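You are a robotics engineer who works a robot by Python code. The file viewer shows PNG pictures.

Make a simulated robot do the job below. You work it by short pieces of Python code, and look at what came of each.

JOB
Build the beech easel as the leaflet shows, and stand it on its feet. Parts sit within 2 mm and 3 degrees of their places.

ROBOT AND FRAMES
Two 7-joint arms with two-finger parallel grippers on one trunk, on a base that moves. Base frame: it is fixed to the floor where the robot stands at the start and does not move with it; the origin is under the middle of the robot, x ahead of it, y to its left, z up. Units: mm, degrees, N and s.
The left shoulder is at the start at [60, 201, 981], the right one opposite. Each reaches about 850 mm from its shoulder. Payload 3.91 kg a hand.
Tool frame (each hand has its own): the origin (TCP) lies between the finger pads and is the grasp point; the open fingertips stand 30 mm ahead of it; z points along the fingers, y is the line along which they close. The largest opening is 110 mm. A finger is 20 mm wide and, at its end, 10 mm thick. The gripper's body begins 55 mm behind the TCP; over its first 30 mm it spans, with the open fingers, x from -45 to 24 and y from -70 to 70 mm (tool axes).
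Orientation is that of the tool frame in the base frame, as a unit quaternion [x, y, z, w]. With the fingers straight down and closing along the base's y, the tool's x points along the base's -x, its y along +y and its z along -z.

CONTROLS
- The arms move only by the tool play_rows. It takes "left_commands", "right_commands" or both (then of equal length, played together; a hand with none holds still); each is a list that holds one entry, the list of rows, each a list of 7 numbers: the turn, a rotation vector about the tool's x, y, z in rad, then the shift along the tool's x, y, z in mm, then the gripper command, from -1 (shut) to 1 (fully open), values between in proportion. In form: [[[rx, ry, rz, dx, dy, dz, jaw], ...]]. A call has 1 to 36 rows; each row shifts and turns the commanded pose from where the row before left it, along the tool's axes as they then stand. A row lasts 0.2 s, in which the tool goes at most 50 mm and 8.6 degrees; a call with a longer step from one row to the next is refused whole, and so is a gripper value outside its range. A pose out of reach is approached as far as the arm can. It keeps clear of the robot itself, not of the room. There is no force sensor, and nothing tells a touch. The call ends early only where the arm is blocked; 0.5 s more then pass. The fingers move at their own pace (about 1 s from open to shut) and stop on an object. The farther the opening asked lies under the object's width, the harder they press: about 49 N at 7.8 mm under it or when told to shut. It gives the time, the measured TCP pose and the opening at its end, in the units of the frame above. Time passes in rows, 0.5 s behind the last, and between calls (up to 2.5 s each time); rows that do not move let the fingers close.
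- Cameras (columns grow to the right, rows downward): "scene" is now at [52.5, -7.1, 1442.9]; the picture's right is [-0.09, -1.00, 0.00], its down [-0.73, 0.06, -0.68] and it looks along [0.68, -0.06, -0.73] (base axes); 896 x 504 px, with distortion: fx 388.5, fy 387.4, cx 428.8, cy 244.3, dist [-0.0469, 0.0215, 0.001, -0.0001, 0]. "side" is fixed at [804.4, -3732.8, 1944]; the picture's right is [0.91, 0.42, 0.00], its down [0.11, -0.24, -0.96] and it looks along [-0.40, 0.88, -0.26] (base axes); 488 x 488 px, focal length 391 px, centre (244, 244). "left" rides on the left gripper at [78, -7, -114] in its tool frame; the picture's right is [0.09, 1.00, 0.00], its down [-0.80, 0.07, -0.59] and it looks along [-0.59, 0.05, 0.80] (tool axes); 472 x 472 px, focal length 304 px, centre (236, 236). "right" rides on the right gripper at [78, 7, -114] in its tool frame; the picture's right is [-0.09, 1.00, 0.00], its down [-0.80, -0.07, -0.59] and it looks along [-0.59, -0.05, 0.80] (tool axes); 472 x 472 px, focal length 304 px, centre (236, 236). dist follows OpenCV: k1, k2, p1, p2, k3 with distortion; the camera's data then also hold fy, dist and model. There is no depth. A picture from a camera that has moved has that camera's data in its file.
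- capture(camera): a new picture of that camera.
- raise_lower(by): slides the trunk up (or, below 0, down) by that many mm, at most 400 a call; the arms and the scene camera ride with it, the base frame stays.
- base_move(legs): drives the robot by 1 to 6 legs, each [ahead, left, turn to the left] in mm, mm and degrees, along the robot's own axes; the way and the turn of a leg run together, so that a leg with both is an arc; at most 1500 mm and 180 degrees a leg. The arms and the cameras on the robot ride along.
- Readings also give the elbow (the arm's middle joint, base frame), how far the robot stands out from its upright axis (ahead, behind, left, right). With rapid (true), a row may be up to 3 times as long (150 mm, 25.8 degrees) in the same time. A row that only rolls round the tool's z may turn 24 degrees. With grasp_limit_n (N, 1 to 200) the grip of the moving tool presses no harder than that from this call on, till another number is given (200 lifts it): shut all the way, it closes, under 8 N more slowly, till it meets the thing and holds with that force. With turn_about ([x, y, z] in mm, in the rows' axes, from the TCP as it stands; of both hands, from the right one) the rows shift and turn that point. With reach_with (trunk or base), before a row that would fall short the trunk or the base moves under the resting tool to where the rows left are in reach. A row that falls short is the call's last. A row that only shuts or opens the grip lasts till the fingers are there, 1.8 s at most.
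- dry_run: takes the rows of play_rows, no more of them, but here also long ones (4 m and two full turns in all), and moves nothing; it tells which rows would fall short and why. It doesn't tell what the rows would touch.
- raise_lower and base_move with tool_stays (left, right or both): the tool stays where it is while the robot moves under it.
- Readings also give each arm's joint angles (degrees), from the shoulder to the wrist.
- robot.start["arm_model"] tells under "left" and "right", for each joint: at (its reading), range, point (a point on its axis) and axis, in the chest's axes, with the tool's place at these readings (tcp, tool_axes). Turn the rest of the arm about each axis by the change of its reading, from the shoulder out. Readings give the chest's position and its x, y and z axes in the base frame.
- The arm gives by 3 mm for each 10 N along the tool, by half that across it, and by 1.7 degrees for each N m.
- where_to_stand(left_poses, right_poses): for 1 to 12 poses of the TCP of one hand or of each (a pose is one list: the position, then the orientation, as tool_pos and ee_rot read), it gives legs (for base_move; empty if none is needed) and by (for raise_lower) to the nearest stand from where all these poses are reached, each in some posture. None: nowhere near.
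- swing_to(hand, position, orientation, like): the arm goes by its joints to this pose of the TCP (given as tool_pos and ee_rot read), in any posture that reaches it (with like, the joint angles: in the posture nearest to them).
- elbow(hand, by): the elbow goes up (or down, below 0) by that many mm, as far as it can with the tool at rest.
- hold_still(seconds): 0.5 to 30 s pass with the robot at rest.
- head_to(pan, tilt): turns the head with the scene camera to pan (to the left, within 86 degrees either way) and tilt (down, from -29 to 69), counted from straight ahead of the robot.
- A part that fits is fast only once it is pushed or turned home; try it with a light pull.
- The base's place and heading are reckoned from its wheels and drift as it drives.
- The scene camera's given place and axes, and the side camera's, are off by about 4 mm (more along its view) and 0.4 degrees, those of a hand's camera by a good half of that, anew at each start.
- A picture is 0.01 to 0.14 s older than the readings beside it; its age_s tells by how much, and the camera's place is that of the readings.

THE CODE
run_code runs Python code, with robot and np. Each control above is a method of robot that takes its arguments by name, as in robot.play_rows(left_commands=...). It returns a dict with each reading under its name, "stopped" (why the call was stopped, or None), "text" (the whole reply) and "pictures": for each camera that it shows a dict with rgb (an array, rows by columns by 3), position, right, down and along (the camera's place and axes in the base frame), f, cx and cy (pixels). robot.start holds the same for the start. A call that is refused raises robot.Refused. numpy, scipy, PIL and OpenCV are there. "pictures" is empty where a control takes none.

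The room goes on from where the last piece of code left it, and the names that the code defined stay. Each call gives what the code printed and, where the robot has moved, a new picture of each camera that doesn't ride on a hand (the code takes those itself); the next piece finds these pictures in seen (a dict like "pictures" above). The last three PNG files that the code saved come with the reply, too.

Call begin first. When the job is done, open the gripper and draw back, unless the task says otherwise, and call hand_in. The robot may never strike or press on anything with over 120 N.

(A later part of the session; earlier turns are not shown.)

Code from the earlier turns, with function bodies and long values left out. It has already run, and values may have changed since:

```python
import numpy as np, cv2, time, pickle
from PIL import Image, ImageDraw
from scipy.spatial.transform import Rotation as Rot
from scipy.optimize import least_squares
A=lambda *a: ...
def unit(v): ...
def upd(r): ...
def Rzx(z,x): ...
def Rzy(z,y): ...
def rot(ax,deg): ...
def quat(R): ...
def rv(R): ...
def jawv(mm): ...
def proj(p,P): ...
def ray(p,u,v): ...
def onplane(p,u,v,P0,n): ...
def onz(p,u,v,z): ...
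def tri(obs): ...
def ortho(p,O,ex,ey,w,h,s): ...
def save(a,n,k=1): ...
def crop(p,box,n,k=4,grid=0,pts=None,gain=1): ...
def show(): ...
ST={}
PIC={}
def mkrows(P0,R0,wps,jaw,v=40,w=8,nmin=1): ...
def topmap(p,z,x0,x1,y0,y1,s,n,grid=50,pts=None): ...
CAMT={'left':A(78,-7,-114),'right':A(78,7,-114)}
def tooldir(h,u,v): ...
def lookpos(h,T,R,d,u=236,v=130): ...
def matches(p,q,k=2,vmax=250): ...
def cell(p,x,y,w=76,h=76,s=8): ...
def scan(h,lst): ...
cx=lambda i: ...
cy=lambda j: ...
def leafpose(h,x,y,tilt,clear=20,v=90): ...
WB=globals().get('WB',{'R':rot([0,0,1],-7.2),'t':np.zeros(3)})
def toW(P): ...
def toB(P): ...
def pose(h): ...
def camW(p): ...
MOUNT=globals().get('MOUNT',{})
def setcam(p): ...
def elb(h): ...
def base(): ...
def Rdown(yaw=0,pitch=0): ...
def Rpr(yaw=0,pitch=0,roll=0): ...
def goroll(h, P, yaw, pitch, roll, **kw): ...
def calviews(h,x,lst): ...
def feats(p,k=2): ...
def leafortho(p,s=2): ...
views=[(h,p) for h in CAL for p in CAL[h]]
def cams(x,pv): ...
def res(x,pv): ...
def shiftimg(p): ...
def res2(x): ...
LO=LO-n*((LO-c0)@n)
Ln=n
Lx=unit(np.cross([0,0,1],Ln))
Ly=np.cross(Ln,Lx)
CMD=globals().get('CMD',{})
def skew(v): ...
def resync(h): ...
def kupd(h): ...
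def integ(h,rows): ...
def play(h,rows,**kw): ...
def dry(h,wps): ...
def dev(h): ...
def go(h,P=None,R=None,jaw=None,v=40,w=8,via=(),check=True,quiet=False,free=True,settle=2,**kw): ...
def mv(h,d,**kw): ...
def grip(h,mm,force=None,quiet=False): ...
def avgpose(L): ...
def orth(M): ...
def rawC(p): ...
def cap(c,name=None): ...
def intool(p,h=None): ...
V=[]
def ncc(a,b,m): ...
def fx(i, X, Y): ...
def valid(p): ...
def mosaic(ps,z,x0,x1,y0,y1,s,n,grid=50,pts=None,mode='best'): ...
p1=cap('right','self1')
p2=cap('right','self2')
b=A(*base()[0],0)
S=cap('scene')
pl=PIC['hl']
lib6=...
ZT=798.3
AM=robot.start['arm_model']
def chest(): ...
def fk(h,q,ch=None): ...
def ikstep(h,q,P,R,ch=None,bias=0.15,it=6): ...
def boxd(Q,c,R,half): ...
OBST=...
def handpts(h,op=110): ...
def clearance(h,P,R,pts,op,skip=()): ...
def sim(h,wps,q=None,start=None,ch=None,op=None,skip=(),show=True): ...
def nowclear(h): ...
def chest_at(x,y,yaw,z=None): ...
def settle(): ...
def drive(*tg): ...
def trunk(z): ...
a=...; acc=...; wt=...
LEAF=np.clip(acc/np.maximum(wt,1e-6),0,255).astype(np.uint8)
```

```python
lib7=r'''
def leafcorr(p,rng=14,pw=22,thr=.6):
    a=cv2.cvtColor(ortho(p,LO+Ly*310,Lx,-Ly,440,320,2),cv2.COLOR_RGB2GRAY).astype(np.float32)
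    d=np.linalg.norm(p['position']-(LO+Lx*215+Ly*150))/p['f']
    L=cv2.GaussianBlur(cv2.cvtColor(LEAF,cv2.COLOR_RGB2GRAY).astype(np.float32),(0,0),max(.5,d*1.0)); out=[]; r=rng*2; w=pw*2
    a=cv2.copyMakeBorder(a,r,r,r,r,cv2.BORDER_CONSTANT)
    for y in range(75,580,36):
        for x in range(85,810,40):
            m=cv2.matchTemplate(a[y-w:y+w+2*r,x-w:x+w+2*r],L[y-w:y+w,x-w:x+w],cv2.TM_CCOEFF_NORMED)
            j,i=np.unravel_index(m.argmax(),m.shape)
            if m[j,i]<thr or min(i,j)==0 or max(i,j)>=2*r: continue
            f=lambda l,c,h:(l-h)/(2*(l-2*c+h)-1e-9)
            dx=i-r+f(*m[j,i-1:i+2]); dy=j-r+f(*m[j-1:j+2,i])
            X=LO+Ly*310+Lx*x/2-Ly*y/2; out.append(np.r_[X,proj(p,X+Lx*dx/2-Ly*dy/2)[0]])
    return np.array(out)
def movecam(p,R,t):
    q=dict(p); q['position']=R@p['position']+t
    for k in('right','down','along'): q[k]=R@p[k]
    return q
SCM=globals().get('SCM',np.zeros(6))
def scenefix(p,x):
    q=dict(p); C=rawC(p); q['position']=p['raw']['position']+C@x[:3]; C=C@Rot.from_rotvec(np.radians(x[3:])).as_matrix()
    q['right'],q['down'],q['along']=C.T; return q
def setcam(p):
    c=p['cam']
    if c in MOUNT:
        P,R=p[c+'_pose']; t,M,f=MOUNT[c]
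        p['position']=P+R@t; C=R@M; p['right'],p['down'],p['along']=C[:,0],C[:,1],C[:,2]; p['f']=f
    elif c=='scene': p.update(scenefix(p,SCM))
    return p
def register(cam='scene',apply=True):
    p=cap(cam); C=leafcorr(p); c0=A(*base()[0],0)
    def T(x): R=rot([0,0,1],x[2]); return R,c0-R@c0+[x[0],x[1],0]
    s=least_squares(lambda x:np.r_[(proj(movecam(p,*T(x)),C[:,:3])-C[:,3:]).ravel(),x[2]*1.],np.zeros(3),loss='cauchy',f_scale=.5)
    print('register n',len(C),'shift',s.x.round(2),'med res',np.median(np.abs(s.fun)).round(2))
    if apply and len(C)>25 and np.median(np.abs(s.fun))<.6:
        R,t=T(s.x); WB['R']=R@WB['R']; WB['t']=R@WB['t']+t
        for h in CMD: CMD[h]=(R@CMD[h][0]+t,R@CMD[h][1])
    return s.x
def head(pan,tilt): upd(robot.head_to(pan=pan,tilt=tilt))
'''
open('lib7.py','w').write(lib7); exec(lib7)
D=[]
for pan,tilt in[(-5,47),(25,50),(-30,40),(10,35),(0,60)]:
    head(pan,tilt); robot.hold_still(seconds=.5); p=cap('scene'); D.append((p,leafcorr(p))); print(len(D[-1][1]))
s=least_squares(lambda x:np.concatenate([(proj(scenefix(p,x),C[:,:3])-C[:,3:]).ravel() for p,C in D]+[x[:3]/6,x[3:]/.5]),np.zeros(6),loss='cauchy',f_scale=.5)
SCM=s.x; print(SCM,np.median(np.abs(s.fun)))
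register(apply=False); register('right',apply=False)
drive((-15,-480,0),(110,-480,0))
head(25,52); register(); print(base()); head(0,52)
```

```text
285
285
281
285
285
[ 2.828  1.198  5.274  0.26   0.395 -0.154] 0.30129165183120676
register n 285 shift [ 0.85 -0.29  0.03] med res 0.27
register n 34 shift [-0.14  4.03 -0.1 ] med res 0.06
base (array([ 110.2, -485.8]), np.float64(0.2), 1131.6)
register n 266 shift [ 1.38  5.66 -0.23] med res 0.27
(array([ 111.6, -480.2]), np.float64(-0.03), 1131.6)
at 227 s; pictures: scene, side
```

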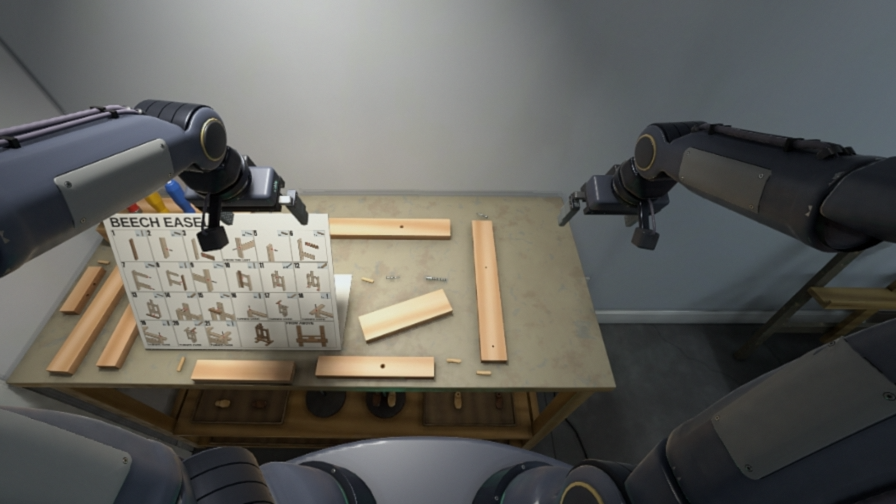

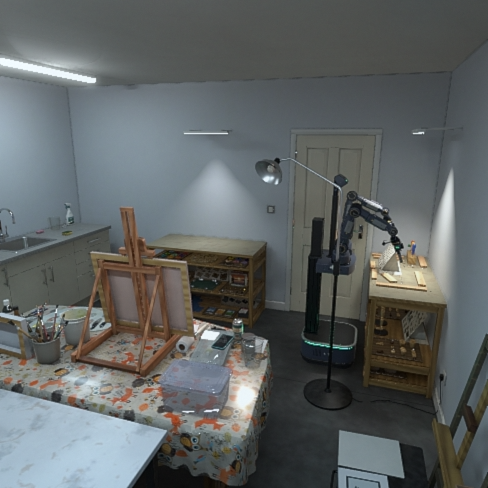

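```python
lib8=r'''
from scipy.ndimage import map_coordinates, gaussian_filter1d
B=globals().get('B',{})
def mkb(c,R,d): return {'c':A(c),'R':np.array(R,float),'d':A(d)}
def bpt(b,q): return b['c']+np.asarray(q,float)@b['R'].T
def bloc(b,X): return (np.asarray(X,float)-b['c'])@b['R']
def bxf(b,R,t): return mkb(R@b['c']+t,R@b['R'],b['d'])
def rayhits(b,C,X,eps=.8):
    o=bloc(b,C); d=bloc(b,X)-o; h=b['d']/2-eps
    with np.errstate(divide='ignore',invalid='ignore'): t1=(-h-o)/d; t2=(h-o)/d
    a=np.minimum(t1,t2).max(1); e=np.maximum(t1,t2).min(1); return (a<e)&(a<1)&(e>0)
def handboxes(p,h):
    P,R=p[h+'_pose']; o=p[h+'_open']/2; L=[]
    for s in(-1,1):
        L+=[mkb(P+R@A(0,s*(o+5.5),15),R,(24,15,35)),mkb(P+R@A(0,s*(o+11),-27),R,(25,26,62))]
    L+=[mkb(P+R@A(-10,0,-95),R,(76,156,84)),mkb(P+R@A(0,0,-190),R,(104,110,130)),mkb(P+R@(CAMT[h]+[3,0,-10]),R,(48,48,48))]
    return L[:-2] if h==p['cam'] else L
def edgesamples(b,p,step=4,occ=(),bottom=False):
    C=bloc(b,p['position']); h=b['d']/2; S=[];Tn=[]; oc=list(occ)+handboxes(p,'left')+handboxes(p,'right')
    for a in range(3):
        i,j=(a+1)%3,(a+2)%3
        for si in(-1,1):
            for sj in(-1,1):
                vi=C[i]*si>h[i]; vj=C[j]*sj>h[j]
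                if not(vi or vj): continue
                n=int(np.clip(b['d'][a]/step,3,40)); q=np.zeros((n,3)); q[:,a]=np.linspace(-1,1,n+2)[1:-1]; q[:,i]=si; q[:,j]=sj
                X=bpt(b,q*h); uv=proj(p,X); t=proj(p,X+b['R'][:,a])-uv; t/=np.linalg.norm(t,axis=1)[:,None]; nn=np.c_[-t[:,1],t[:,0]]
                H,W=p['rgb'].shape[:2]; ok=(uv[:,0]>5)&(uv[:,0]<W-6)&(uv[:,1]>5)&(uv[:,1]<H-6)&((X-p['position'])@p['along']>20)
                if vi and vj:
                    for k in(i,j):
                        q2=q.copy(); q2[:,k]*=-1; ok&=np.abs(((proj(p,bpt(b,q2*h))-uv)*nn).sum(1))>4
                else:
                    k=j if vi else i; q2=q.copy(); q2[:,k]*=-1; ok&=np.abs(((proj(p,bpt(b,q2*h))-uv)*nn).sum(1))>3
                if not bottom: ok&=X[:,2]>ZT+3
                for o in oc: ok&=~rayhits(o,p['position'],X)
                S.append(q[ok]); Tn.append(nn[ok])
    return np.vstack(S),np.vstack(Tn)
def findedges(p,uv,nn,rng):
    if 'lin' not in p: p['lin']=p['rgb'].astype(np.float32)
    s=np.arange(-rng-2,rng+2.01,.25); tt=np.c_[nn[:,1],-nn[:,0]]; pr=0
    for k in(-1,0,1):
        q=uv[:,None]+s[None,:,None]*nn[:,None]+k*tt[:,None]
        pr=pr+np.stack([map_coordinates(p['lin'][...,c],[q[...,1],q[...,0]],order=1,mode='nearest') for c in range(3)],-1)/3
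    g=gaussian_filter1d(pr,2.5,axis=1,order=1)*4; m=np.sqrt((g**2).sum(-1)+3*(g[...,0]-g[...,2])**2)
    sc=m*np.exp(-.5*(s/(rng*.9))**2); sc[:,:6]=0; sc[:,-6:]=0
    pk=(m[:,1:-1]>=m[:,:-2])&(m[:,1:-1]>=m[:,2:]); sc[:,1:-1]*=pk; i=np.clip(sc.argmax(1),1,len(s)-2); r=np.arange(len(uv))
    l,c,h=m[r,i-1],m[r,i],m[r,i+1]; off=s[i]+.25*np.clip((l-h)/(2*(l-2*c+h)-1e-9),-1,1)
    return uv+off[:,None]*nn,(c>7)&(sc.max(1)>0)
def fitboards(bs,ps,free='xyc',rngs=(9,5,3,2),occ=(),bottom=False,quiet=False,prior=None):
    # rigid group of boards; free: x y z shifts, a b c turns about world axes, L W T sizes (first board)
    idx=['xyzabcLWT'.index(k) for k in free]; c0=bs[0]['c'].copy(); x=np.zeros(len(idx))
    def mk(x):
        f=np.zeros(9); f[idx]=x; R=Rot.from_rotvec(np.radians(f[3:6])).as_matrix(); o=[bxf(b,R,c0-R@c0+f[:3]) for b in bs]
        o[0]['d']=o[0]['d']+f[6:]; return o
    for rng in rngs:
        cur=mk(x); ob=[]
        for k,b in enumerate(cur):
            for p in ps:
                q,nn=edgesamples(b,p,occ=list(occ)+[o for o in cur if o is not b],bottom=bottom)
                if not len(q): continue
                e,ok=findedges(p,proj(p,bpt(b,q*b['d']/2)),nn,rng); ob.append((k,p,q[ok],nn[ok],e[ok]))
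        def rs(x):
            cur=mk(x); return np.concatenate([((proj(p,bpt(cur[k],q*cur[k]['d']/2))-e)*nn).sum(1) for k,p,q,nn,e in ob if len(q)]+[x*(.05 if prior is None else A(prior))])
        s=least_squares(rs,x,loss='cauchy',f_scale=max(.5,rng/5)); x=s.x
    cur=mk(x)
    if not quiet: print('fit',free,x.round(2),'n',len(s.fun),'inl',(np.abs(s.fun)<1).mean().round(2),'c',cur[0]['c'].round(1),'d',cur[0]['d'].round(1),'ax',cur[0]['R'][:,0].round(4))
    return cur
def fitb(b,ps,free='xyc',**kw): return fitboards([b],ps,free,**kw)[0]
def overlay(p,bs,n=None,k=3,box=None,pts=None,gain=1,flip=False,grid=0):
    H,W=p['rgb'].shape[:2]; box=box or (0,0,W,290 if p['cam'] in MOUNT else H)
    im=Image.fromarray(crop(p,box,None,k,grid,None if pts is None else proj(p,pts),gain)); d=ImageDraw.Draw(im)
    for b in bs:
        q,nn=edgesamples(b,p,occ=[o for o in bs if o is not b],bottom=True)
        for u,v in proj(p,bpt(b,q*b['d']/2)):
            X=(u-box[0]+.5)*k;Y=(v-box[1]+.5)*k; d.ellipse([X-1,Y-1,X+1,Y+1],fill=(0,80,255))
    a=np.array(im); a=a[::-1,::-1] if flip else a
    if n: save(a,n)
    return a
def flat(x,y,yaw,d,z0=None): return mkb([x,y,(ZT if z0 is None else z0)+d[2]/2],rot([0,0,1],yaw),d)
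def findhole(p,X,n,rad,rng=3,s=8):
    n=unit(n); ex=unit(np.cross(n,[0,0,1]) if abs(n[2])<.9 else np.cross([1,0,0],n)); ey=np.cross(ex,n); w=rad+rng+3
    a=ortho(p,A(X)-w*ex-w*ey,ex,ey,2*w,2*w,s); g=cv2.GaussianBlur(a.astype(np.float32).sum(2),(0,0),1.5)
    gy,gx=np.gradient(np.log(g+30)); th=np.arange(48)*np.pi/24; best=[]
    o=np.arange(-rng,rng+.01,.125); U,V=np.meshgrid(o,o)
    for r in np.arange(rad-.6,rad+.61,.2):
        uu=(w+U[...,None]+r*np.cos(th))*s; vv=(w+V[...,None]+r*np.sin(th))*s
        d=map_coordinates(gx,[vv,uu],order=1)*np.cos(th)+map_coordinates(gy,[vv,uu],order=1)*np.sin(th)
        sc=(np.sign(d)*np.sqrt(np.abs(d))).mean(-1); j,i=np.unravel_index(sc.argmax(),sc.shape); best.append((sc[j,i],o[i],o[j],r))
    sc,u,v,r=max(best); a=np.ascontiguousarray(a); cv2.circle(a,(int((w+u)*s*8),int((w+v)*s*8)),int(r*s*8),(0,255,255),1,cv2.LINE_AA,3)
    return A(X)+u*ex+v*ey,r,sc,a
def tile(L,n,cols=4,k=1):
    H=max(a.shape[0] for a in L); W=max(a.shape[1] for a in L); rows=-(-len(L)//cols); o=np.zeros((rows*H,min(cols,len(L))*W,3),np.uint8)
    for i,a in enumerate(L): o[i//cols*H:i//cols*H+a.shape[0],i%cols*W:i%cols*W+a.shape[1]]=a
    save(o,n,k)
def sgo(h,P=None,R=None,via=(),skip=(),mind=8,**kw):
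    P=CMD[h][0] if P is None else A(P); R=CMD[h][1] if R is None else R
    q,e,near=sim(h,[(a,R if b is None else b) for a,b in via]+[(P,R)],skip=skip,show=False,op=max(ST[h+'_opening'],kw.get('jaw') or 0))
    bad={k:v for k,v in near.items() if v[0]<mind}
    if bad: raise RuntimeError('too near %s'%bad)
    return go(h,P,R,via=via,**kw)
def look(h,P,R,name=None,**kw):
    sgo(h,P,R,quiet=True,**kw); return cap(h,name)
'''
open('lib8.py','w').write(lib8); exec(lib8)
V2=[look('right',[700,-640,1000],Rpr(0,10)),look('right',[740,-480,950],Rpr(0,10)),look('right',[740,-400,950],Rpr(25,15)),look('right',[760,-450,940],Rpr(60,20))]
B['A']=fitb(flat(821,-369,90,(340,54,18)),V2,'xyzcLW')
B['mast']=fitb(flat(652,-622,-1,(380,53,18)),V+V2[:1],'xyzcLW')
B['lrail']=fitb(flat(568,-432,-68,(200,60,18)),V,'xyzcLW')
B['f1']=fitb(flat(452,-375,90,(237,41,18)),V,'xyzcLW')
tile([overlay(p,list(B.values()),k=2,flip=True) for p in V2+V[:2]],'c.png',2)
```

```text
fit xyzcLW [-0.66 -1.61  2.8  -0.5  -0.45  2.04] n 298 inl 0.97 c [ 820.3 -370.6  810.1] d [339.6  56.   18. ] ax [0.009 1.    0.   ]
fit xyzcLW [ 2.59 -0.   -0.62  0.03 -0.11 -0.59] n 276 inl 0.98 c [ 654.6 -622.   806.7] d [379.9  52.4  18. ] ax [ 1.    -0.017  0.   ]
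fit xyzcLW [ 2.09 -2.62  1.03 -0.64 -1.27 -0.48] n 330 inl 0.97 c [ 570.1 -434.6  808.3] d [198.7  59.5  18. ] ax [ 0.364 -0.931  0.   ]
fit xyzcLW [-0.69 -1.29  1.52 -0.27  0.64 -0.95] n 123 inl 0.93 c [ 451.3 -376.3  808.8] d [237.6  40.   18. ] ax [0.005 1.    0.   ]
at 234 s; pictures: scene, side, c.png
```

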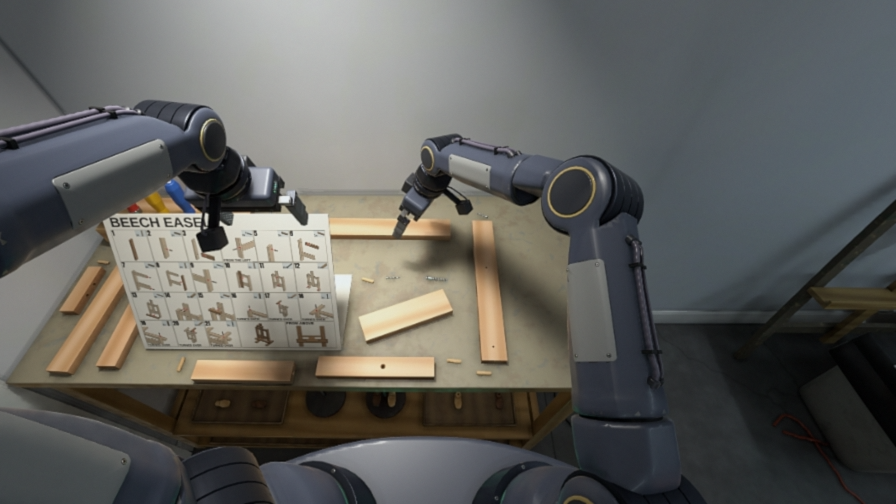

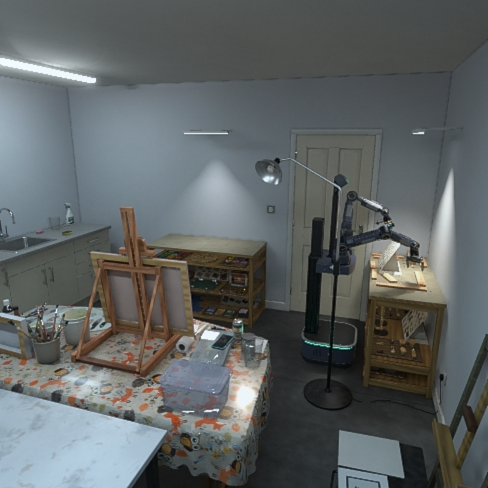

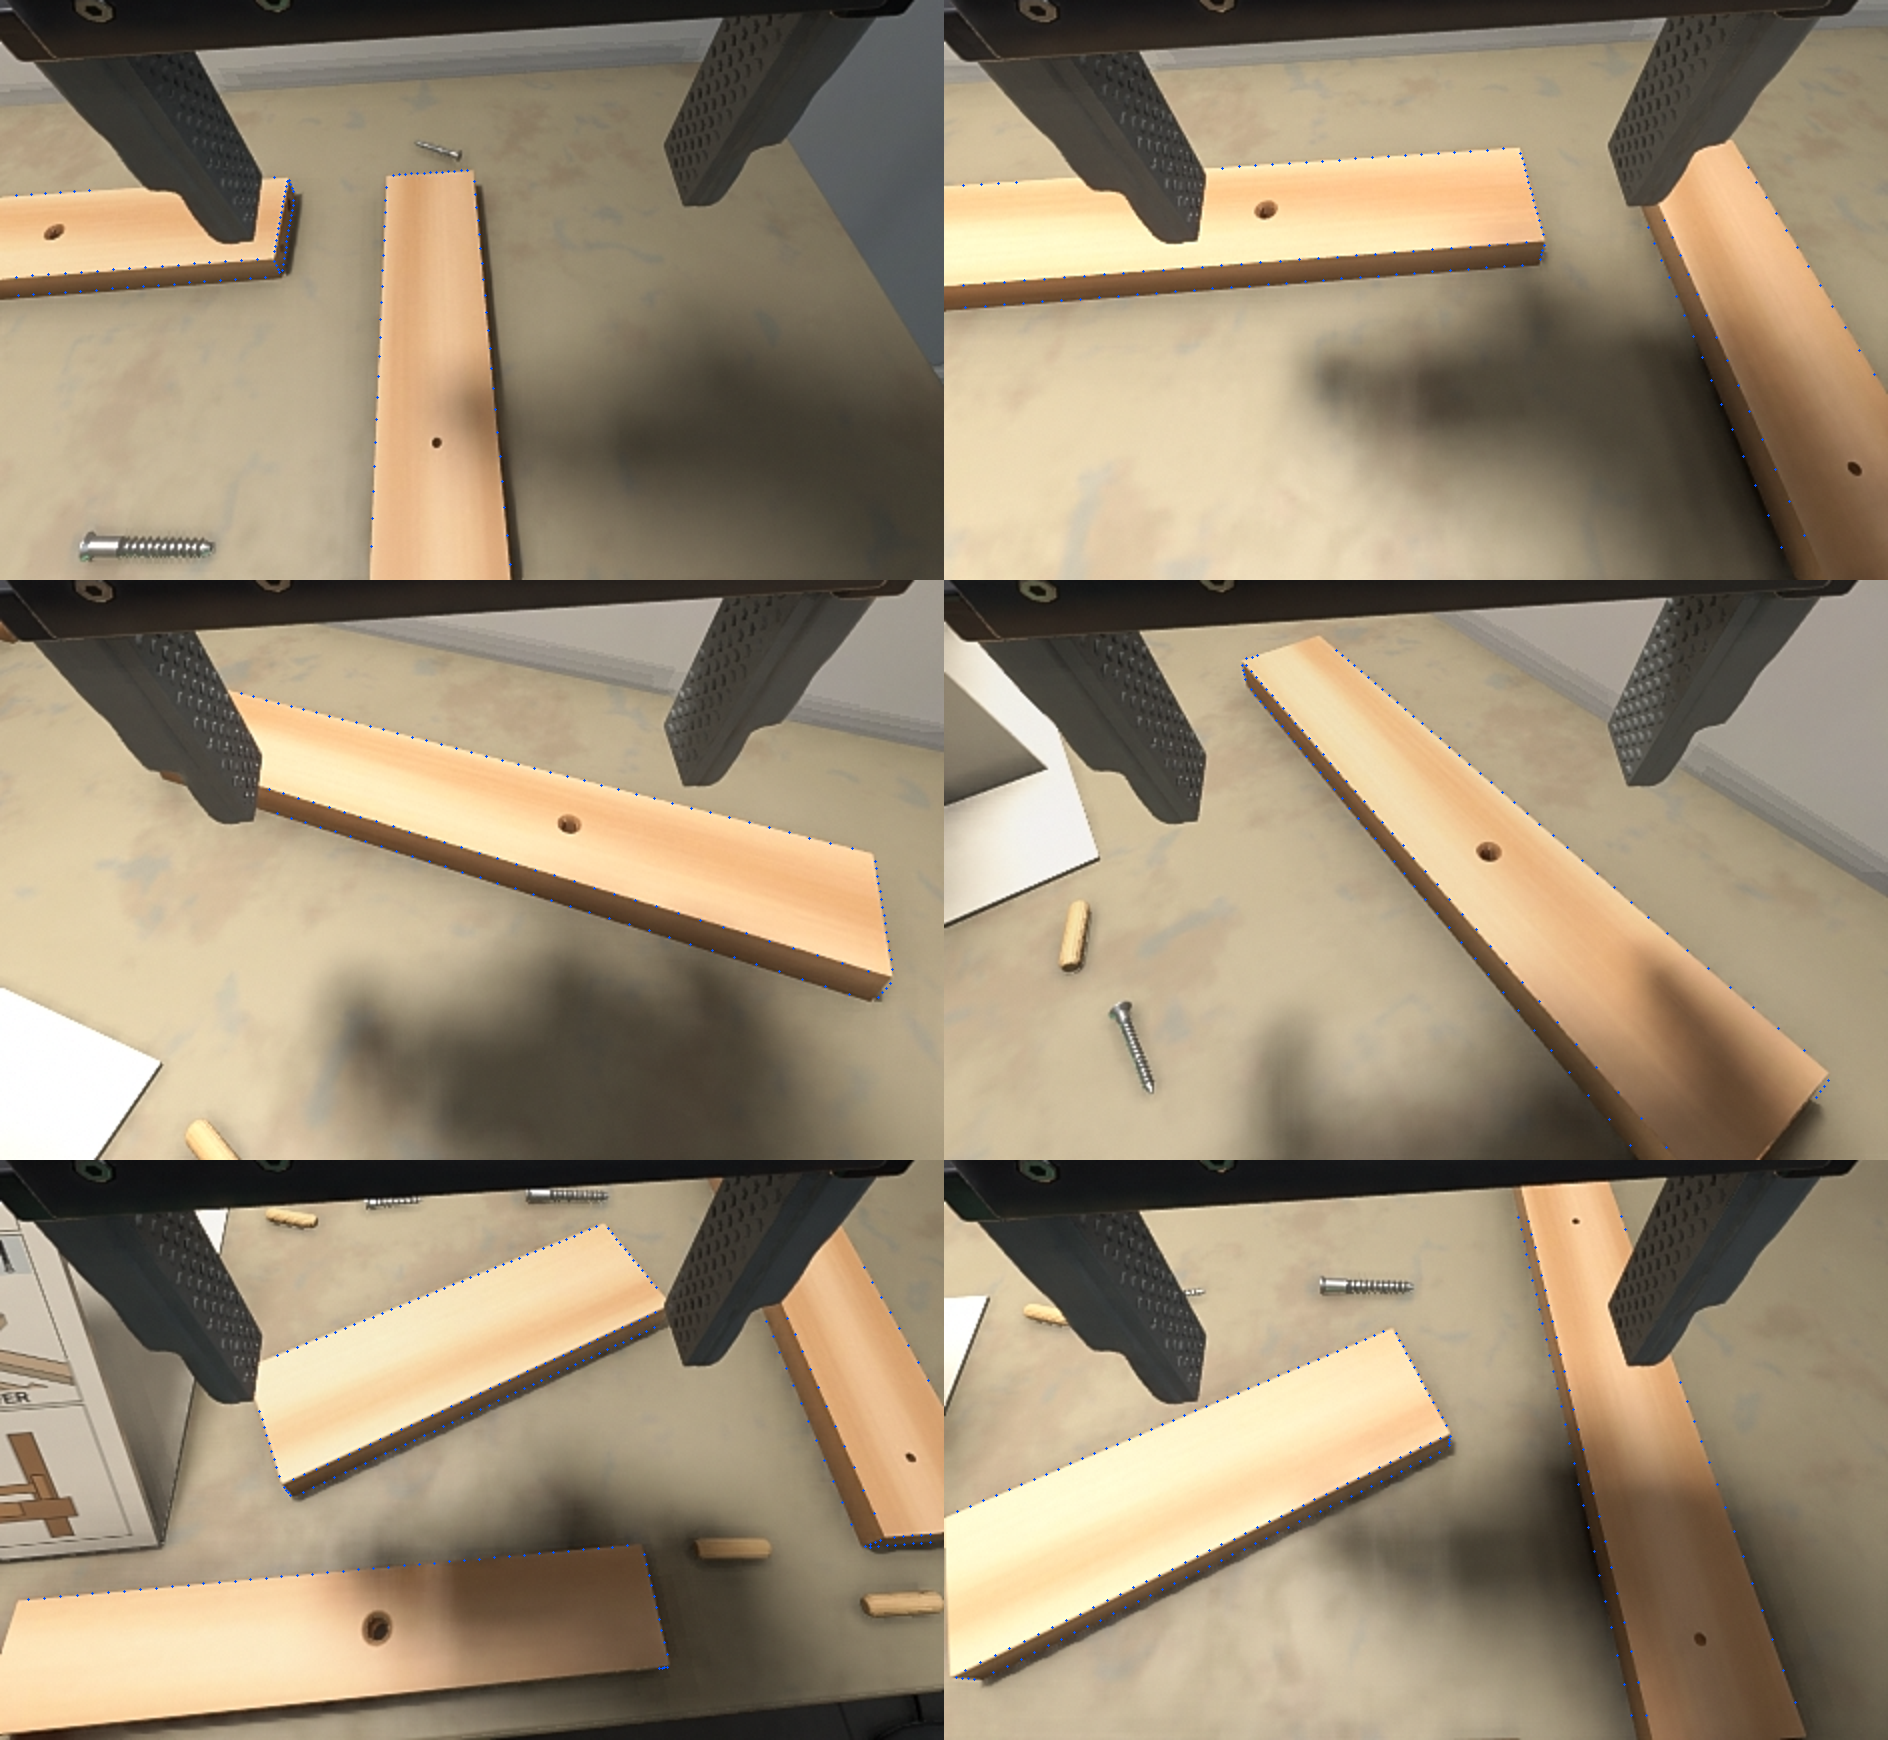

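```python
sgo('right',[560,-740,860],Rpr(0,0),via=[([700,-550,980],Rpr(20,10))],jaw=2)
go('right',[560,-740,833],v=10)
for z in (831,829,827,825,823,825,823):
    go('right',[560,-740,z],v=2,free=False,quiet=True); p=cap('right'); print(z,p['right_pose'][0].round(1),pose('right')[0].round(1))
go('right',[560,-740,900],v=20,jaw=110)
Rx=lambda d:rot([1,0,0],d)
b=B['mast']; Rg=Rpr(-1,0); Pg=b['c']+A(-14,0,24)
q,_,_=sim('left',[([600,-450,1100],Rpr(0,10)),(Pg+[0,0,80],Rg),(Pg,Rg),([560,-560,1000],Rg),([560,-530,1000],Rx(-90)@Rpr())],skip=['table'])
q,_,_=sim('right',[([588,-700,1000],Rx(45)@Rpr()),([588,-620,1000],Rx(90)@Rpr()),([588,-575,1000],Rx(90)@Rpr())])
```

```text
right at [ 561.  -740.9  860.4] err [ 1.  -0.9  0.4] rot [ 0.2 -0.4  0.3] open 0.1 elb [ 417. -778. 1339.] 
right at [ 560.  -740.7  833.3] err [ 0.  -0.7  0.3] rot [ 0.2 -0.1 -0.3] open 0.1 elb [ 434. -772. 1322.] 
831 [ 560.5 -740.9  831.1] [ 560.8 -740.9  830.9]
829 [ 560.9 -739.8  829.1] [ 561.1 -739.6  828.3]
827 [ 560.9 -739.7  829. ] [ 561.1 -739.6  828.3]
825 [ 560.9 -739.7  829.1] [ 561.1 -739.5  828.3]
823 [ 560.8 -738.6  829.5] [ 561.1 -739.5  828.3]
825 [ 560.8 -738.6  829.5] [ 561.1 -739.5  828.3]
823 [ 560.8 -738.6  829.5] [ 561.1 -739.5  828.3]
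right at [ 559.3 -738.9  898.1] err [-0.7  1.1 -1.9] rot [-0.1 -0.1 -0.2] open 110.0 elb [ 393. -775. 1368.] 
left ikerr 0.0 q [ 37.  79.  50. 101.  34.  34. -46.] elb [ 438.  -66. 1124.] {'leaflet': (-7, 'fore'), 'rib2b': (30, 'fore')}
right ikerr 0.0 q [ 32.  59.  20.  93.  51.  71. -54.] elb [ 416. -883. 1239.] {}
at 245 s; pictures: scene, side
```

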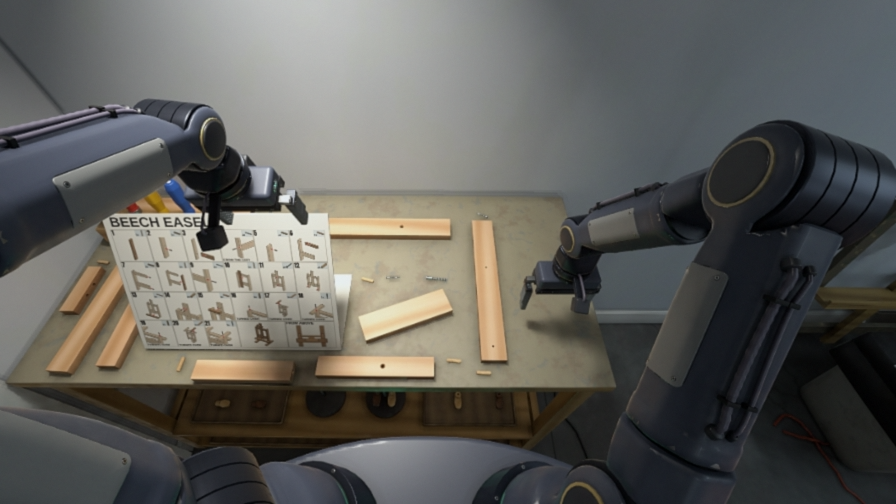

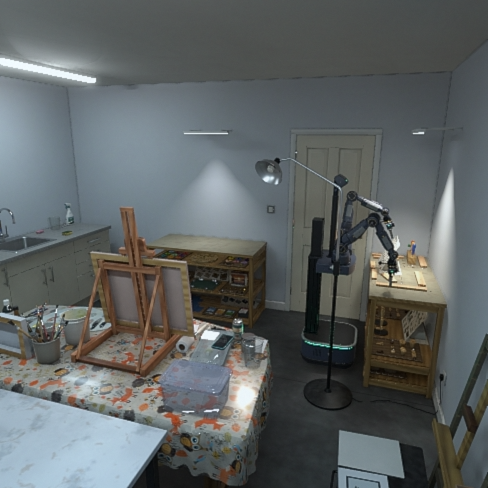

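```python
ZT=799.0; OBST['table']=(A(686,-245,ZT-400),np.eye(3),A(269,610,400))
print(dev('right'))
sgo('right',[480,-800,1000],Rpr(0,0),quiet=True); print(dev('right'))
q,_,_=sim('left',[([600,-450,1100],Rpr(0,10)),(Pg+[0,0,80],Rg),(Pg,Rg),([560,-600,1050],Rg),([500,-555,1080],Rx(-90)@Rpr())],skip=['table'])
q,_,_=sim('right',[([528,-720,1080],Rx(45)@Rpr()),([528,-640,1080],Rx(90)@Rpr()),([528,-600,1080],Rx(90)@Rpr())])
sgo('left',Pg+[0,0,110],Rg,via=[([600,-450,1100],Rpr(0,10))],jaw=85)
p=cap('left'); p2=look('left',Pg+[-70,0,130],Rg)
b=mkb(B['mast']['c'],B['mast']['R'],[380,52,18]); b=fitb(b,[p,p2],'xyzcW'); 
tile([overlay(q,[b],k=2,flip=True) for q in(p,p2)],'c.png')
```

```text
(array([-0.5,  0.8, -1.5]), array([-0.1, -0.1, -0.2]))
(array([ 0.3, -0.5,  1.2]), array([-0. , -0.1, -0.1]))
left ikerr 0.0 q [ 38.  73.  60. 117.  43.  20. -47.] elb [ 428.  -57. 1158.] {'leaflet': (41, 'hand')}
right ikerr 0.0 q [ 30.  41.  12. 108.  57.  78. -57.] elb [ 361. -870. 1335.] {}
left at [ 640.6 -622.6  940. ] err [ 0.  -0.6 -0.7] rot [ 0.1 -0.   0.1] open 85.1 elb [ 403. -469. 1283.] 
fit xyzcW [ 0.   -0.19 -0.3  -0.19  0.4 ] n 98 inl 1.0 c [ 654.6 -622.2  806.4] d [380.   52.4  18. ] ax [ 1.   -0.02  0.  ]
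at 251 s; pictures: scene, side, c.png
```

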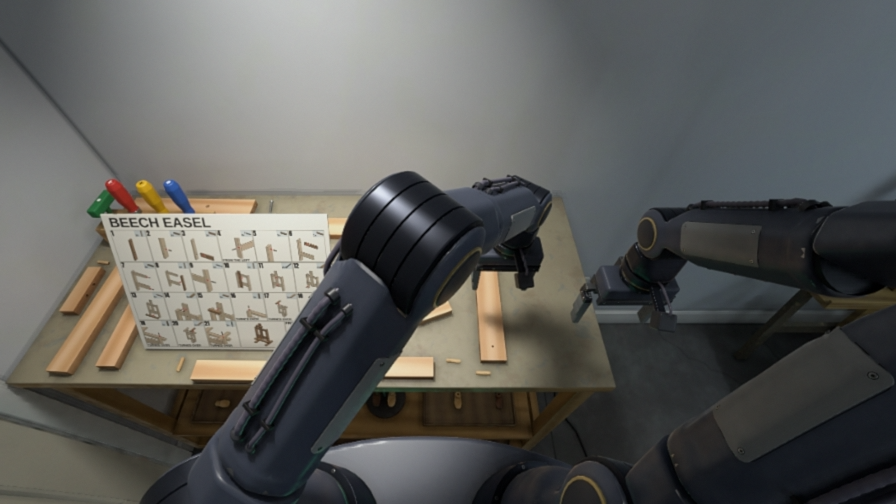

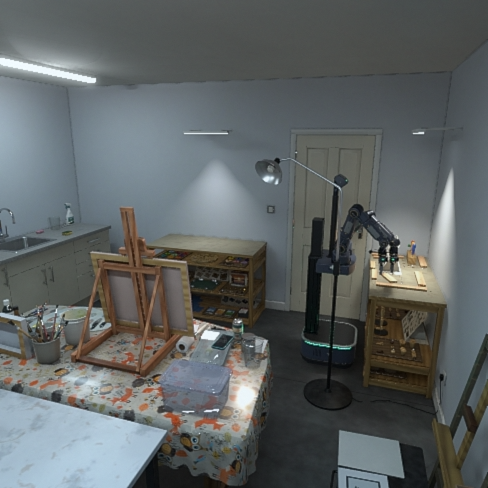

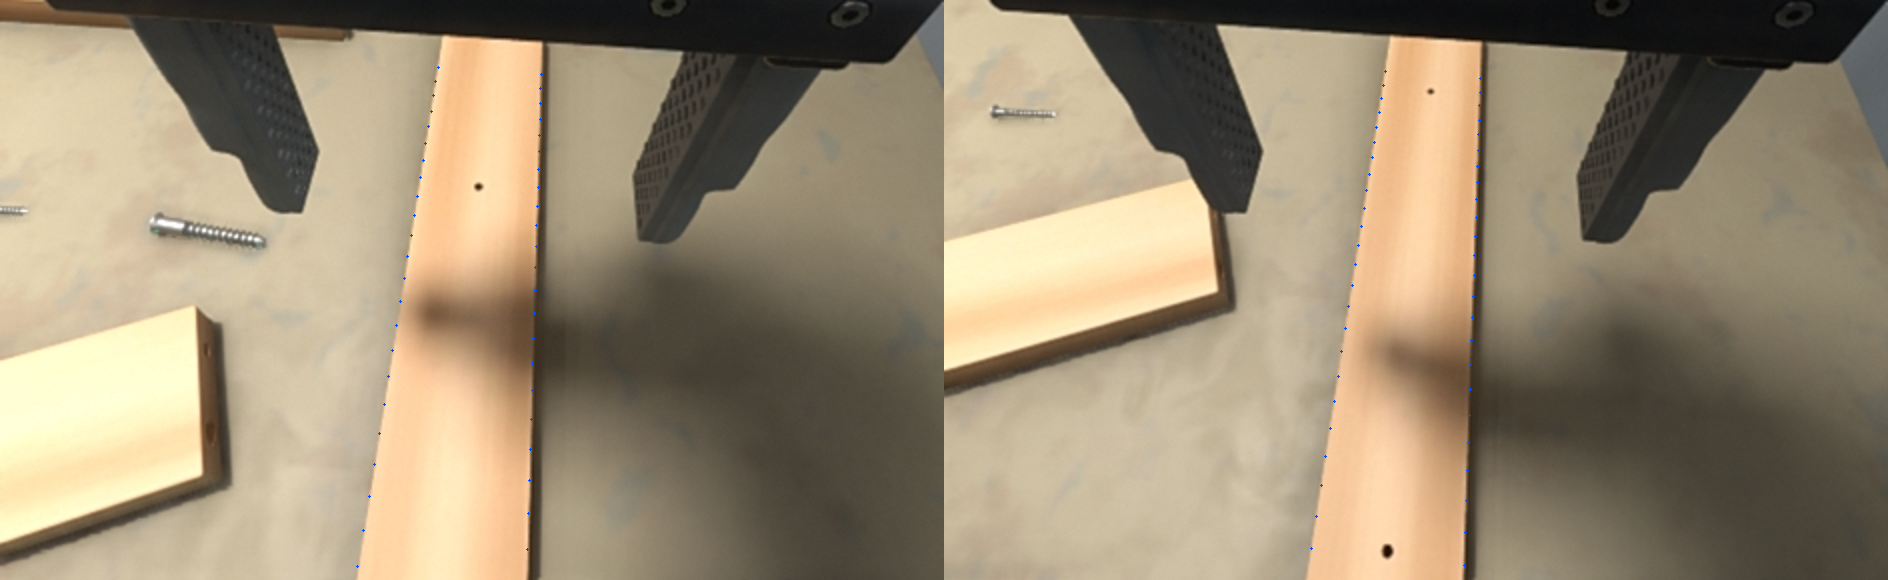

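```python
lib9=r'''
HELD=globals().get('HELD',{'left':{},'right':{}})
def attach(h,*names,at=None):
    P,R=at or CMD[h]
    for n in names: HELD[h][n]=bxf(B[n],R.T,-R.T@P)
def sync(h,at=None):
    P,R=at or CMD[h]
    for n,b in HELD[h].items(): B[n]=bxf(b,R,P)
def detach(h,at=None): sync(h,at); HELD[h]={}
def toolfor(h,n,c,Rb):
    b=HELD[h][n]; R=Rb@b['R'].T; return A(c)-R@b['c'],R
def Rx(d): return rot([1,0,0],d)
def Ry(d): return rot([0,1,0],d)
def Rz(d): return rot([0,0,1],d)
def yawof(v): return np.degrees(np.arctan2(v[1],v[0]))
def scene(bs=(),box=None,k=2,n='s.png',pts=None): return overlay(cap('scene'),bs,n,k,box,pts)
'''
open('lib9.py','w').write(lib9); exec(lib9)
B['mast']=flat(*b['c'][:2],yawof(b['R'][:,0]),(380,52,16)); b=B['mast']
Rg=Rpr(yawof(b['R'][:,0])); Pg=bpt(b,[-14,0,0]); Pg[2]=ZT+32
go('left',Pg+[0,0,50],Rg,jaw=75,quiet=True); go('left',Pg,v=15)
grip('left',0); attach('left','mast')
mv('left',[0,0,60],v=15)
sgo('left',[500,-555,1080],Rx(-90)@Rpr(),via=[([560,-600,1050],Rg)],v=30,w=6); sync('left')
sgo('right',[528,-680,1080],Rx(90)@Rpr(),via=[([528,-760,1080],Rx(45)@Rpr())],jaw=85)
p=cap('right'); pl=cap('left'); ps=cap('scene')
b=fitb(B['mast'],[p,pl,ps],'xyzabc')
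tile([overlay(q,[b],k=2) for q in(p,pl)],'c.png')
```

```text
left at [ 640.6 -622.3  831.2] err [ 0.  -0.4  0.2] rot [0.2 0.  0. ] open 75.2 elb [ 424. -482. 1215.] 
left opening 51.6 dev [ 0.4 -0.3  0.5] [0.2 0.  0. ]
left at [ 640.6 -622.   893.1] err [-0.  -0.   2.1] rot [ 0.3  0.3 -0.2] open 51.6 elb [ 413. -477. 1255.] 
left at [ 500.2 -554.6 1080.9] err [0.2 0.4 0.9] rot [-0.1  0.   0. ] open 51.6 elb [ 434. -111. 1272.] 
right at [ 527.7 -680.2 1079.1] err [-0.3 -0.2 -0.9] rot [-0.3 -0.1  0. ] open 84.8 elb [ 334. -900. 1326.] 
fit xyzabc [-2.66  1.2  -0.59  1.9   0.12  0.09] n 216 inl 0.81 c [ 511.4 -577.7 1079.5] d [380.  52.  16.] ax [ 1.     0.001 -0.004]
at 265 s; pictures: scene, side, c.png
```

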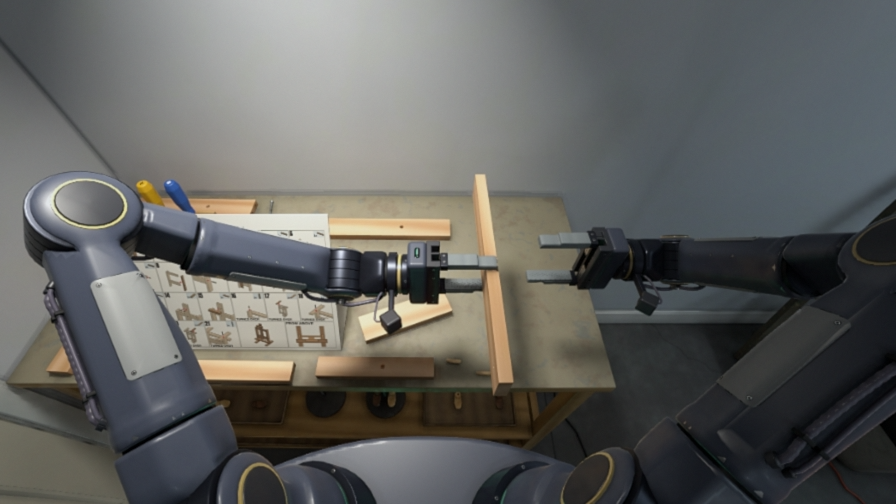

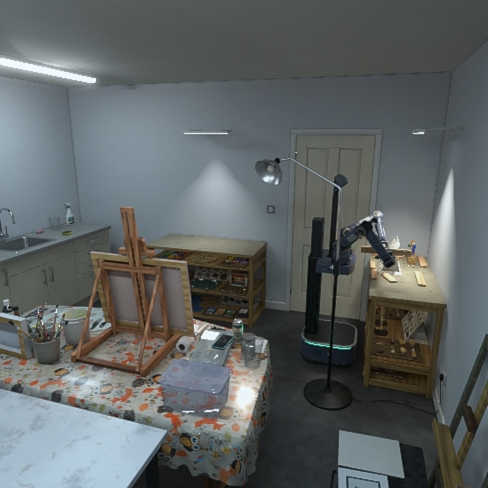

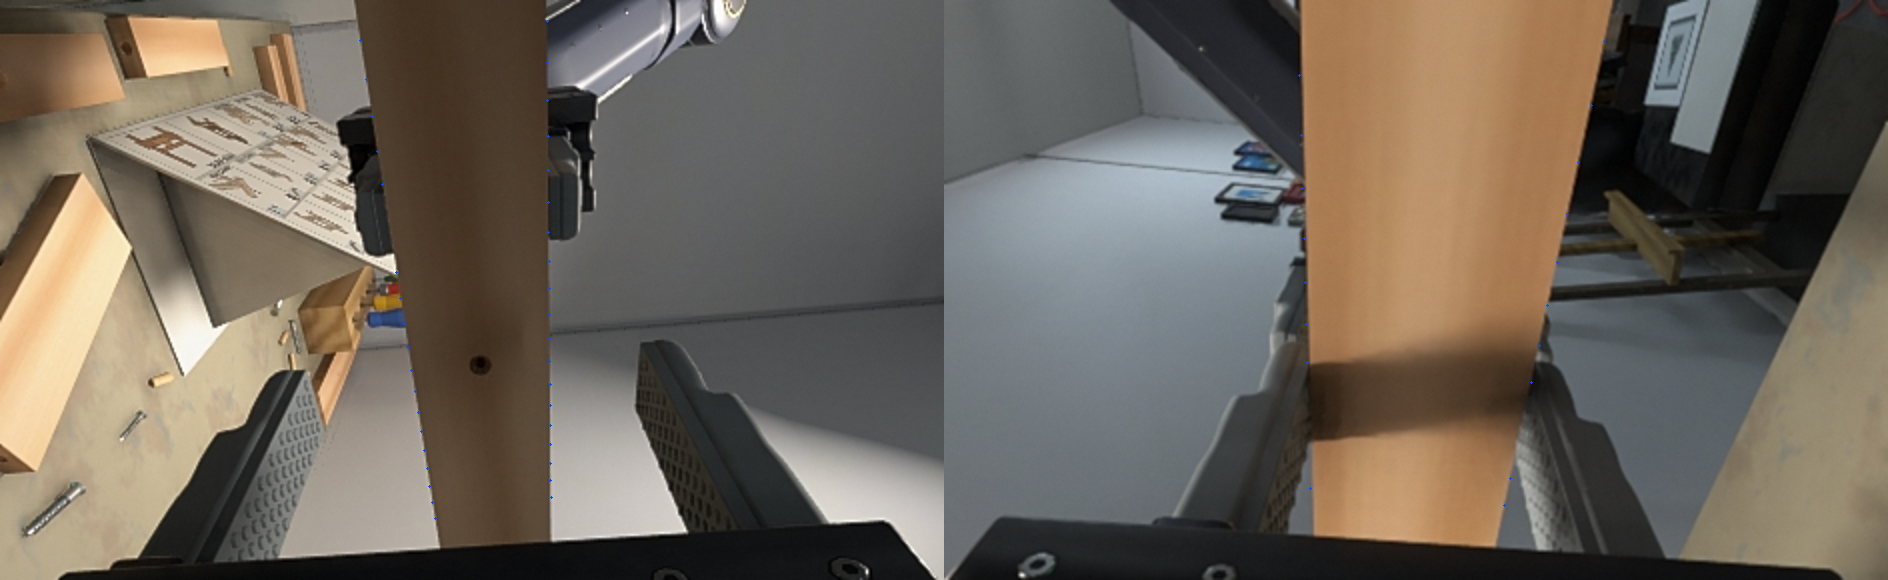

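```python
b=B['mast']; print(b['c'])
go('right',b['c']+A(14,-24,0),Rx(90)@Rpr(),v=15)
grip('right',0); attach('right','mast')
grip('left',80); HELD['left']={}
mv('left',[0,70,0],v=25,quiet=True)
sgo('left',[470,-330,1150],Rpr(0,10),quiet=True)
P,R=toolfor('right','mast',[650,-812,ZT+8],Rx(180)); print(P,R.round(3))
sgo('right',P+[0,0,60],R,via=[([580,-720,1020],Rx(40)@Rpr())],v=30,w=6)
go('right',P+[0,0,4],R,v=15,quiet=True); go('right',P+[0,0,-.5],R,v=3,free=False)
grip('right',72); detach('right'); mv('right',[0,0,80],quiet=True)
p=look('right',[540,-800,980],Rpr()); p2=look('right',[720,-800,960],Rpr(0,10))
B['mast']=fitb(flat(650,-812,0,(380,52,16)),[p,p2],'xyzc')
tile([overlay(q,[B['mast']],k=2,flip=True) for q in(p,p2)],'c.png')
```

```text
[ 514.039 -578.933 1080.13 ]
right at [ 529.3 -602.5 1080.7] err [1.3 0.4 0.6] rot [-0.3 -0.1  0. ] open 84.8 elb [ 352. -887. 1328.] 
right opening 51.5 dev [0.7 0.2 0.4] [-0.2  0.   0. ]
left opening 79.6 dev [-0.4 -0.2  0.5] [-0.1 -0.1 -0.1]
[ 664.242 -811.931  830.861] [[-1.    -0.002 -0.001]
 [-0.002  1.    -0.001]
 [ 0.001 -0.001 -1.   ]]
right at [ 663.2 -812.7  889.7] err [-1.  -0.7 -1.2] rot [ 0.  -0.   0.1] open 51.5 elb [ 443. -764. 1313.] 
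right at [ 662.9 -812.4  833.4] err [-1.3 -0.5  3. ] rot [0.  0.1 0.1] open 51.5 elb [ 463. -772. 1273.] 
right opening 72.6 dev [-1.1 -0.7  0.3] [0.  0.1 0.1]
fit xyzc [-1.1   0.07  0.37  0.02] n 118 inl 1.0 c [ 648.9 -811.9  807.4] d [380.  52.  16.] ax [1. 0. 0.]
at 287 s; pictures: scene, side, c.png
```

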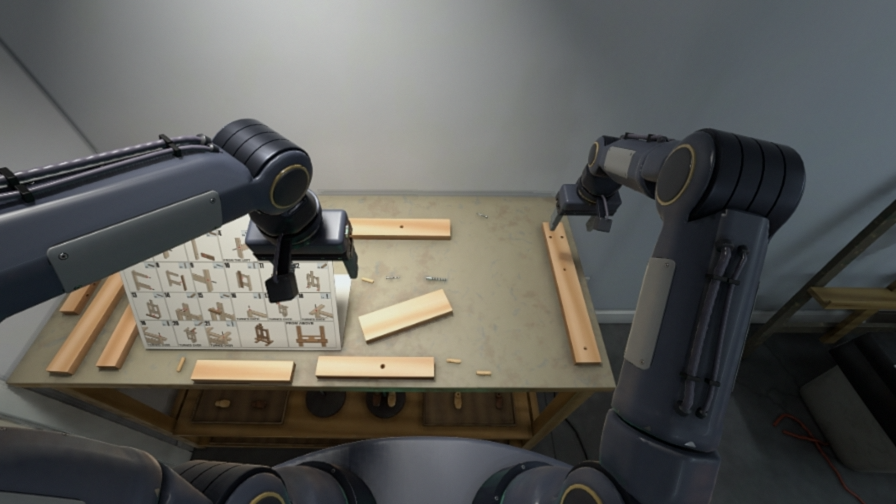

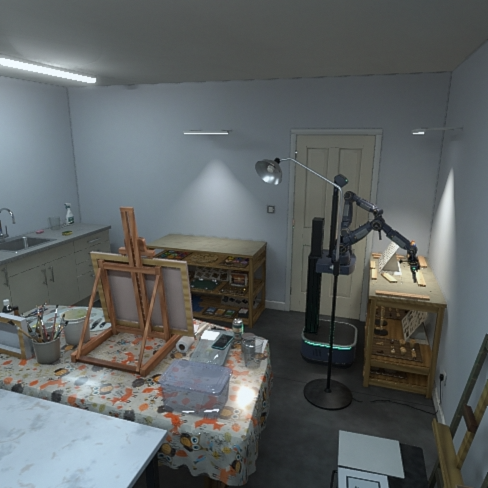

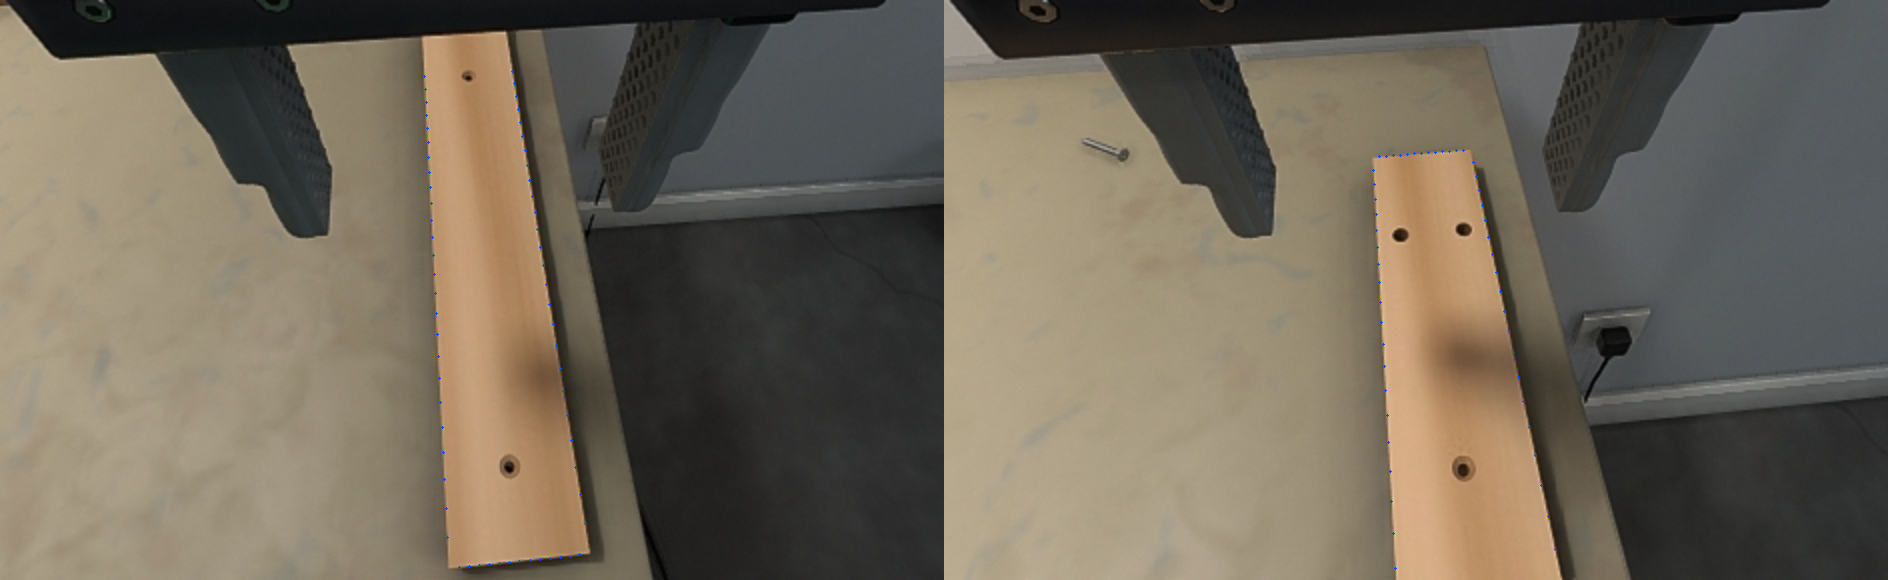

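```python
SM={'D1':(715,323,83),'D2':(728,167,-70),'D3':(725,63,33),'D4':(841,5,-85),'D5':(802,-33,-22),'D6':(761,-38,90),'C1':(898,-48,8),'C2':(780,7,0),'C3':(720,-23,-83)}
def stance(h,x,y,hd,targets,q0=None,z=1140,op=25):
    ch=chest_at(x,y,hd,z); out=[]
    q=A(0,21,-2,73,-19,86,1) if q0 is None else q0
    P,R,_,_=fk(h,q,ch)
    for nm,T,Rt in targets:
        q1,e,near=sim(h,[(A(T[0],T[1],1180),Rt)],q=q,start=(P,R),ch=ch,op=op,show=False)
        q1,e,near=sim(h,[(T,Rt)],q=q1,start=(A(T[0],T[1],1180),Rt),ch=ch,op=op,skip=['table'],show=False)
        print('  ',nm,'e%.0f'%e,q1.round().astype(int),{k:v for k,v in near.items() if v[0]<40})
for x,y,hd in[(160,-300,90),(160,-200,90)]:
    print(x,y,hd); stance('right',x,y,hd,[(k,A(v[0],v[1],830),Rpr(v[2]+(180 if v[2]<-30 else 0),0)) for k,v in SM.items() if k!='D1']+[('st1',A(470,-730,830),Rpr(0,0)),('st2',A(700,-730,830),Rpr(0,0)),('A',A(820,-380,830),Rpr(90,0)),('B',A(895,10,830),Rpr(90,0))])
```

```text
160 -300 90
   D2 e0 [ 41  58  -3  61 -16  48 -53] {'leaflet': (7, 'fore'), 'block': (1, 'hand'), 'tools': (-24, 'hand')}
   D3 e0 [ 44  48 -11  83  -7  34  12] {'leaflet': (3, 'hand'), 'rib1': (27, 'hand'), 'rib1b': (2, 'hand'), 'block': (10, 'hand'), 'tools': (2, 'hand')}
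   D4 e0 [ 59  52  -7  65  -5  45 -65] {'block': (10, 'hand'), 'tools': (6, 'fore')}
   D5 e0 [ 56  47 -15  80   5  36  44] {'block': (14, 'hand'), 'tools': (15, 'hand')}
   D6 e0 [ 55  43 -13  90   0  30 -63] {'rib1': (31, 'hand')}
   C1 e0 [ 66  56 -11  54   3  52  10] {'back': (10, 'hand'), 'block': (38, 'hand')}
   C2 e0 [ 52  48 -14  80   0  36  31] {'leaflet': (34, 'hand'), 'rib1': (28, 'hand'), 'rib1b': (33, 'hand'), 'block': (10, 'hand'), 'tools': (-5, 'hand')}
   C3 e0 [ 50  42 -14  97  -3  25 -64] {'leaflet': (3, 'hand'), 'rib1': (17, 'hand'), 'rib1b': (16, 'hand'), 'block': (22, 'hand'), 'tools': (27, 'hand')}
   st1 e0 [   8  -69 -138   76  -29   41  -59] {}
   st2 e0 [ -21  -73 -135   44  -31   60  -44] {}
   A e0 [  90   47  -26   82   39   40 -133] {}
   B e0 [ 63  60  -6  46  -4  56 -63] {'back': (0, 'hand'), 'block': (10, 'hand'), 'tools': (2, 'hand')}
160 -200 90
   D2 e0 [ 46  48  -8  82 -12  35 -61] {'leaflet': (14, 'fore'), 'block': (1, 'hand'), 'tools': (-24, 'hand')}
   D3 e0 [ 50  42 -16  97   2  25  -6] {'leaflet': (3, 'hand'), 'rib1': (27, 'hand'), 'rib1b': (2, 'hand'), 'block': (10, 'hand'), 'tools': (2, 'hand')}
   D4 e0 [ 66  47 -13  76   5  38 -82] {'block': (10, 'hand'), 'tools': (6, 'fore')}
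   D5 e0 [ 63  43 -20  89  16  31  24] {'block': (14, 'hand'), 'tools': (15, 'hand')}
   D6 e0 [ 62  40 -20  98  18  25 -90] {'rib1': (31, 'hand')}
   C1 e0 [ 73  52 -15  63  11  47  -4] {'back': (10, 'hand'), 'block': (38, 'hand')}
   C2 e0 [ 59  43 -18  91  11  29  11] {'leaflet': (34, 'hand'), 'rib1': (28, 'hand'), 'rib1b': (33, 'hand'), 'block': (10, 'hand'), 'tools': (-5, 'hand')}
   C3 e0 [ 58  38 -19 106  17  19 -93] {'leaflet': (3, 'hand'), 'rib1': (17, 'hand'), 'rib1b': (16, 'hand'), 'block': (22, 'hand'), 'tools': (27, 'hand')}
   st1 e0 [   0  -81 -136   42  -27   60  -70] {}
   st2 e478 [ -54  -84 -130    2  -47  114  -94] {'leaflet': (-23, 'upper'), 'back': (38, 'fore')}
   A e0 [ -40  -57 -136   72  -38   46  -95] {}
   B e0 [ 70  53  -9  59   3  48 -76] {'back': (0, 'hand'), 'block': (10, 'hand'), 'tools': (2, 'hand')}
at 287 s; pictures: none, as the robot has not moved
```

```python
sgo('right',[460,-720,1220],Rpr(0,10),jaw=110,quiet=True); sgo('left',[440,-300,1200],Rpr(0,10),quiet=True)
drive((95,-360,0),(95,-360,75))
head(-45,52); register(); drive((132,-360,75)); register()
show()
```

```text
base (array([  95.3, -363.5]), np.float64(74.37), 1131.6)
register n 261 shift [ 1.1  -2.09  0.62] med res 0.24
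base (array([ 134.7, -358.4]), np.float64(75.09), 1130.8)
register n 267 shift [-0.17 -0.21  0.01] med res 0.24
left [  45.813    2.851 1201.3  ] z [ 0.047  0.165 -0.985] x [-0.25  -0.953 -0.171] open 79.6 q [-4.7, -7.5, 19.6, 113.4, -20.5, 73.4, 28.4]
right [ 459.961  -83.867 1221.5  ] z [ 0.039  0.166 -0.985] x [-0.249 -0.953 -0.171] open 109.4 q [-31.1, -8.7, -15.5, 106.8, -24.5, 78.1, 18.1]
at 301 s; pictures: scene, side
```

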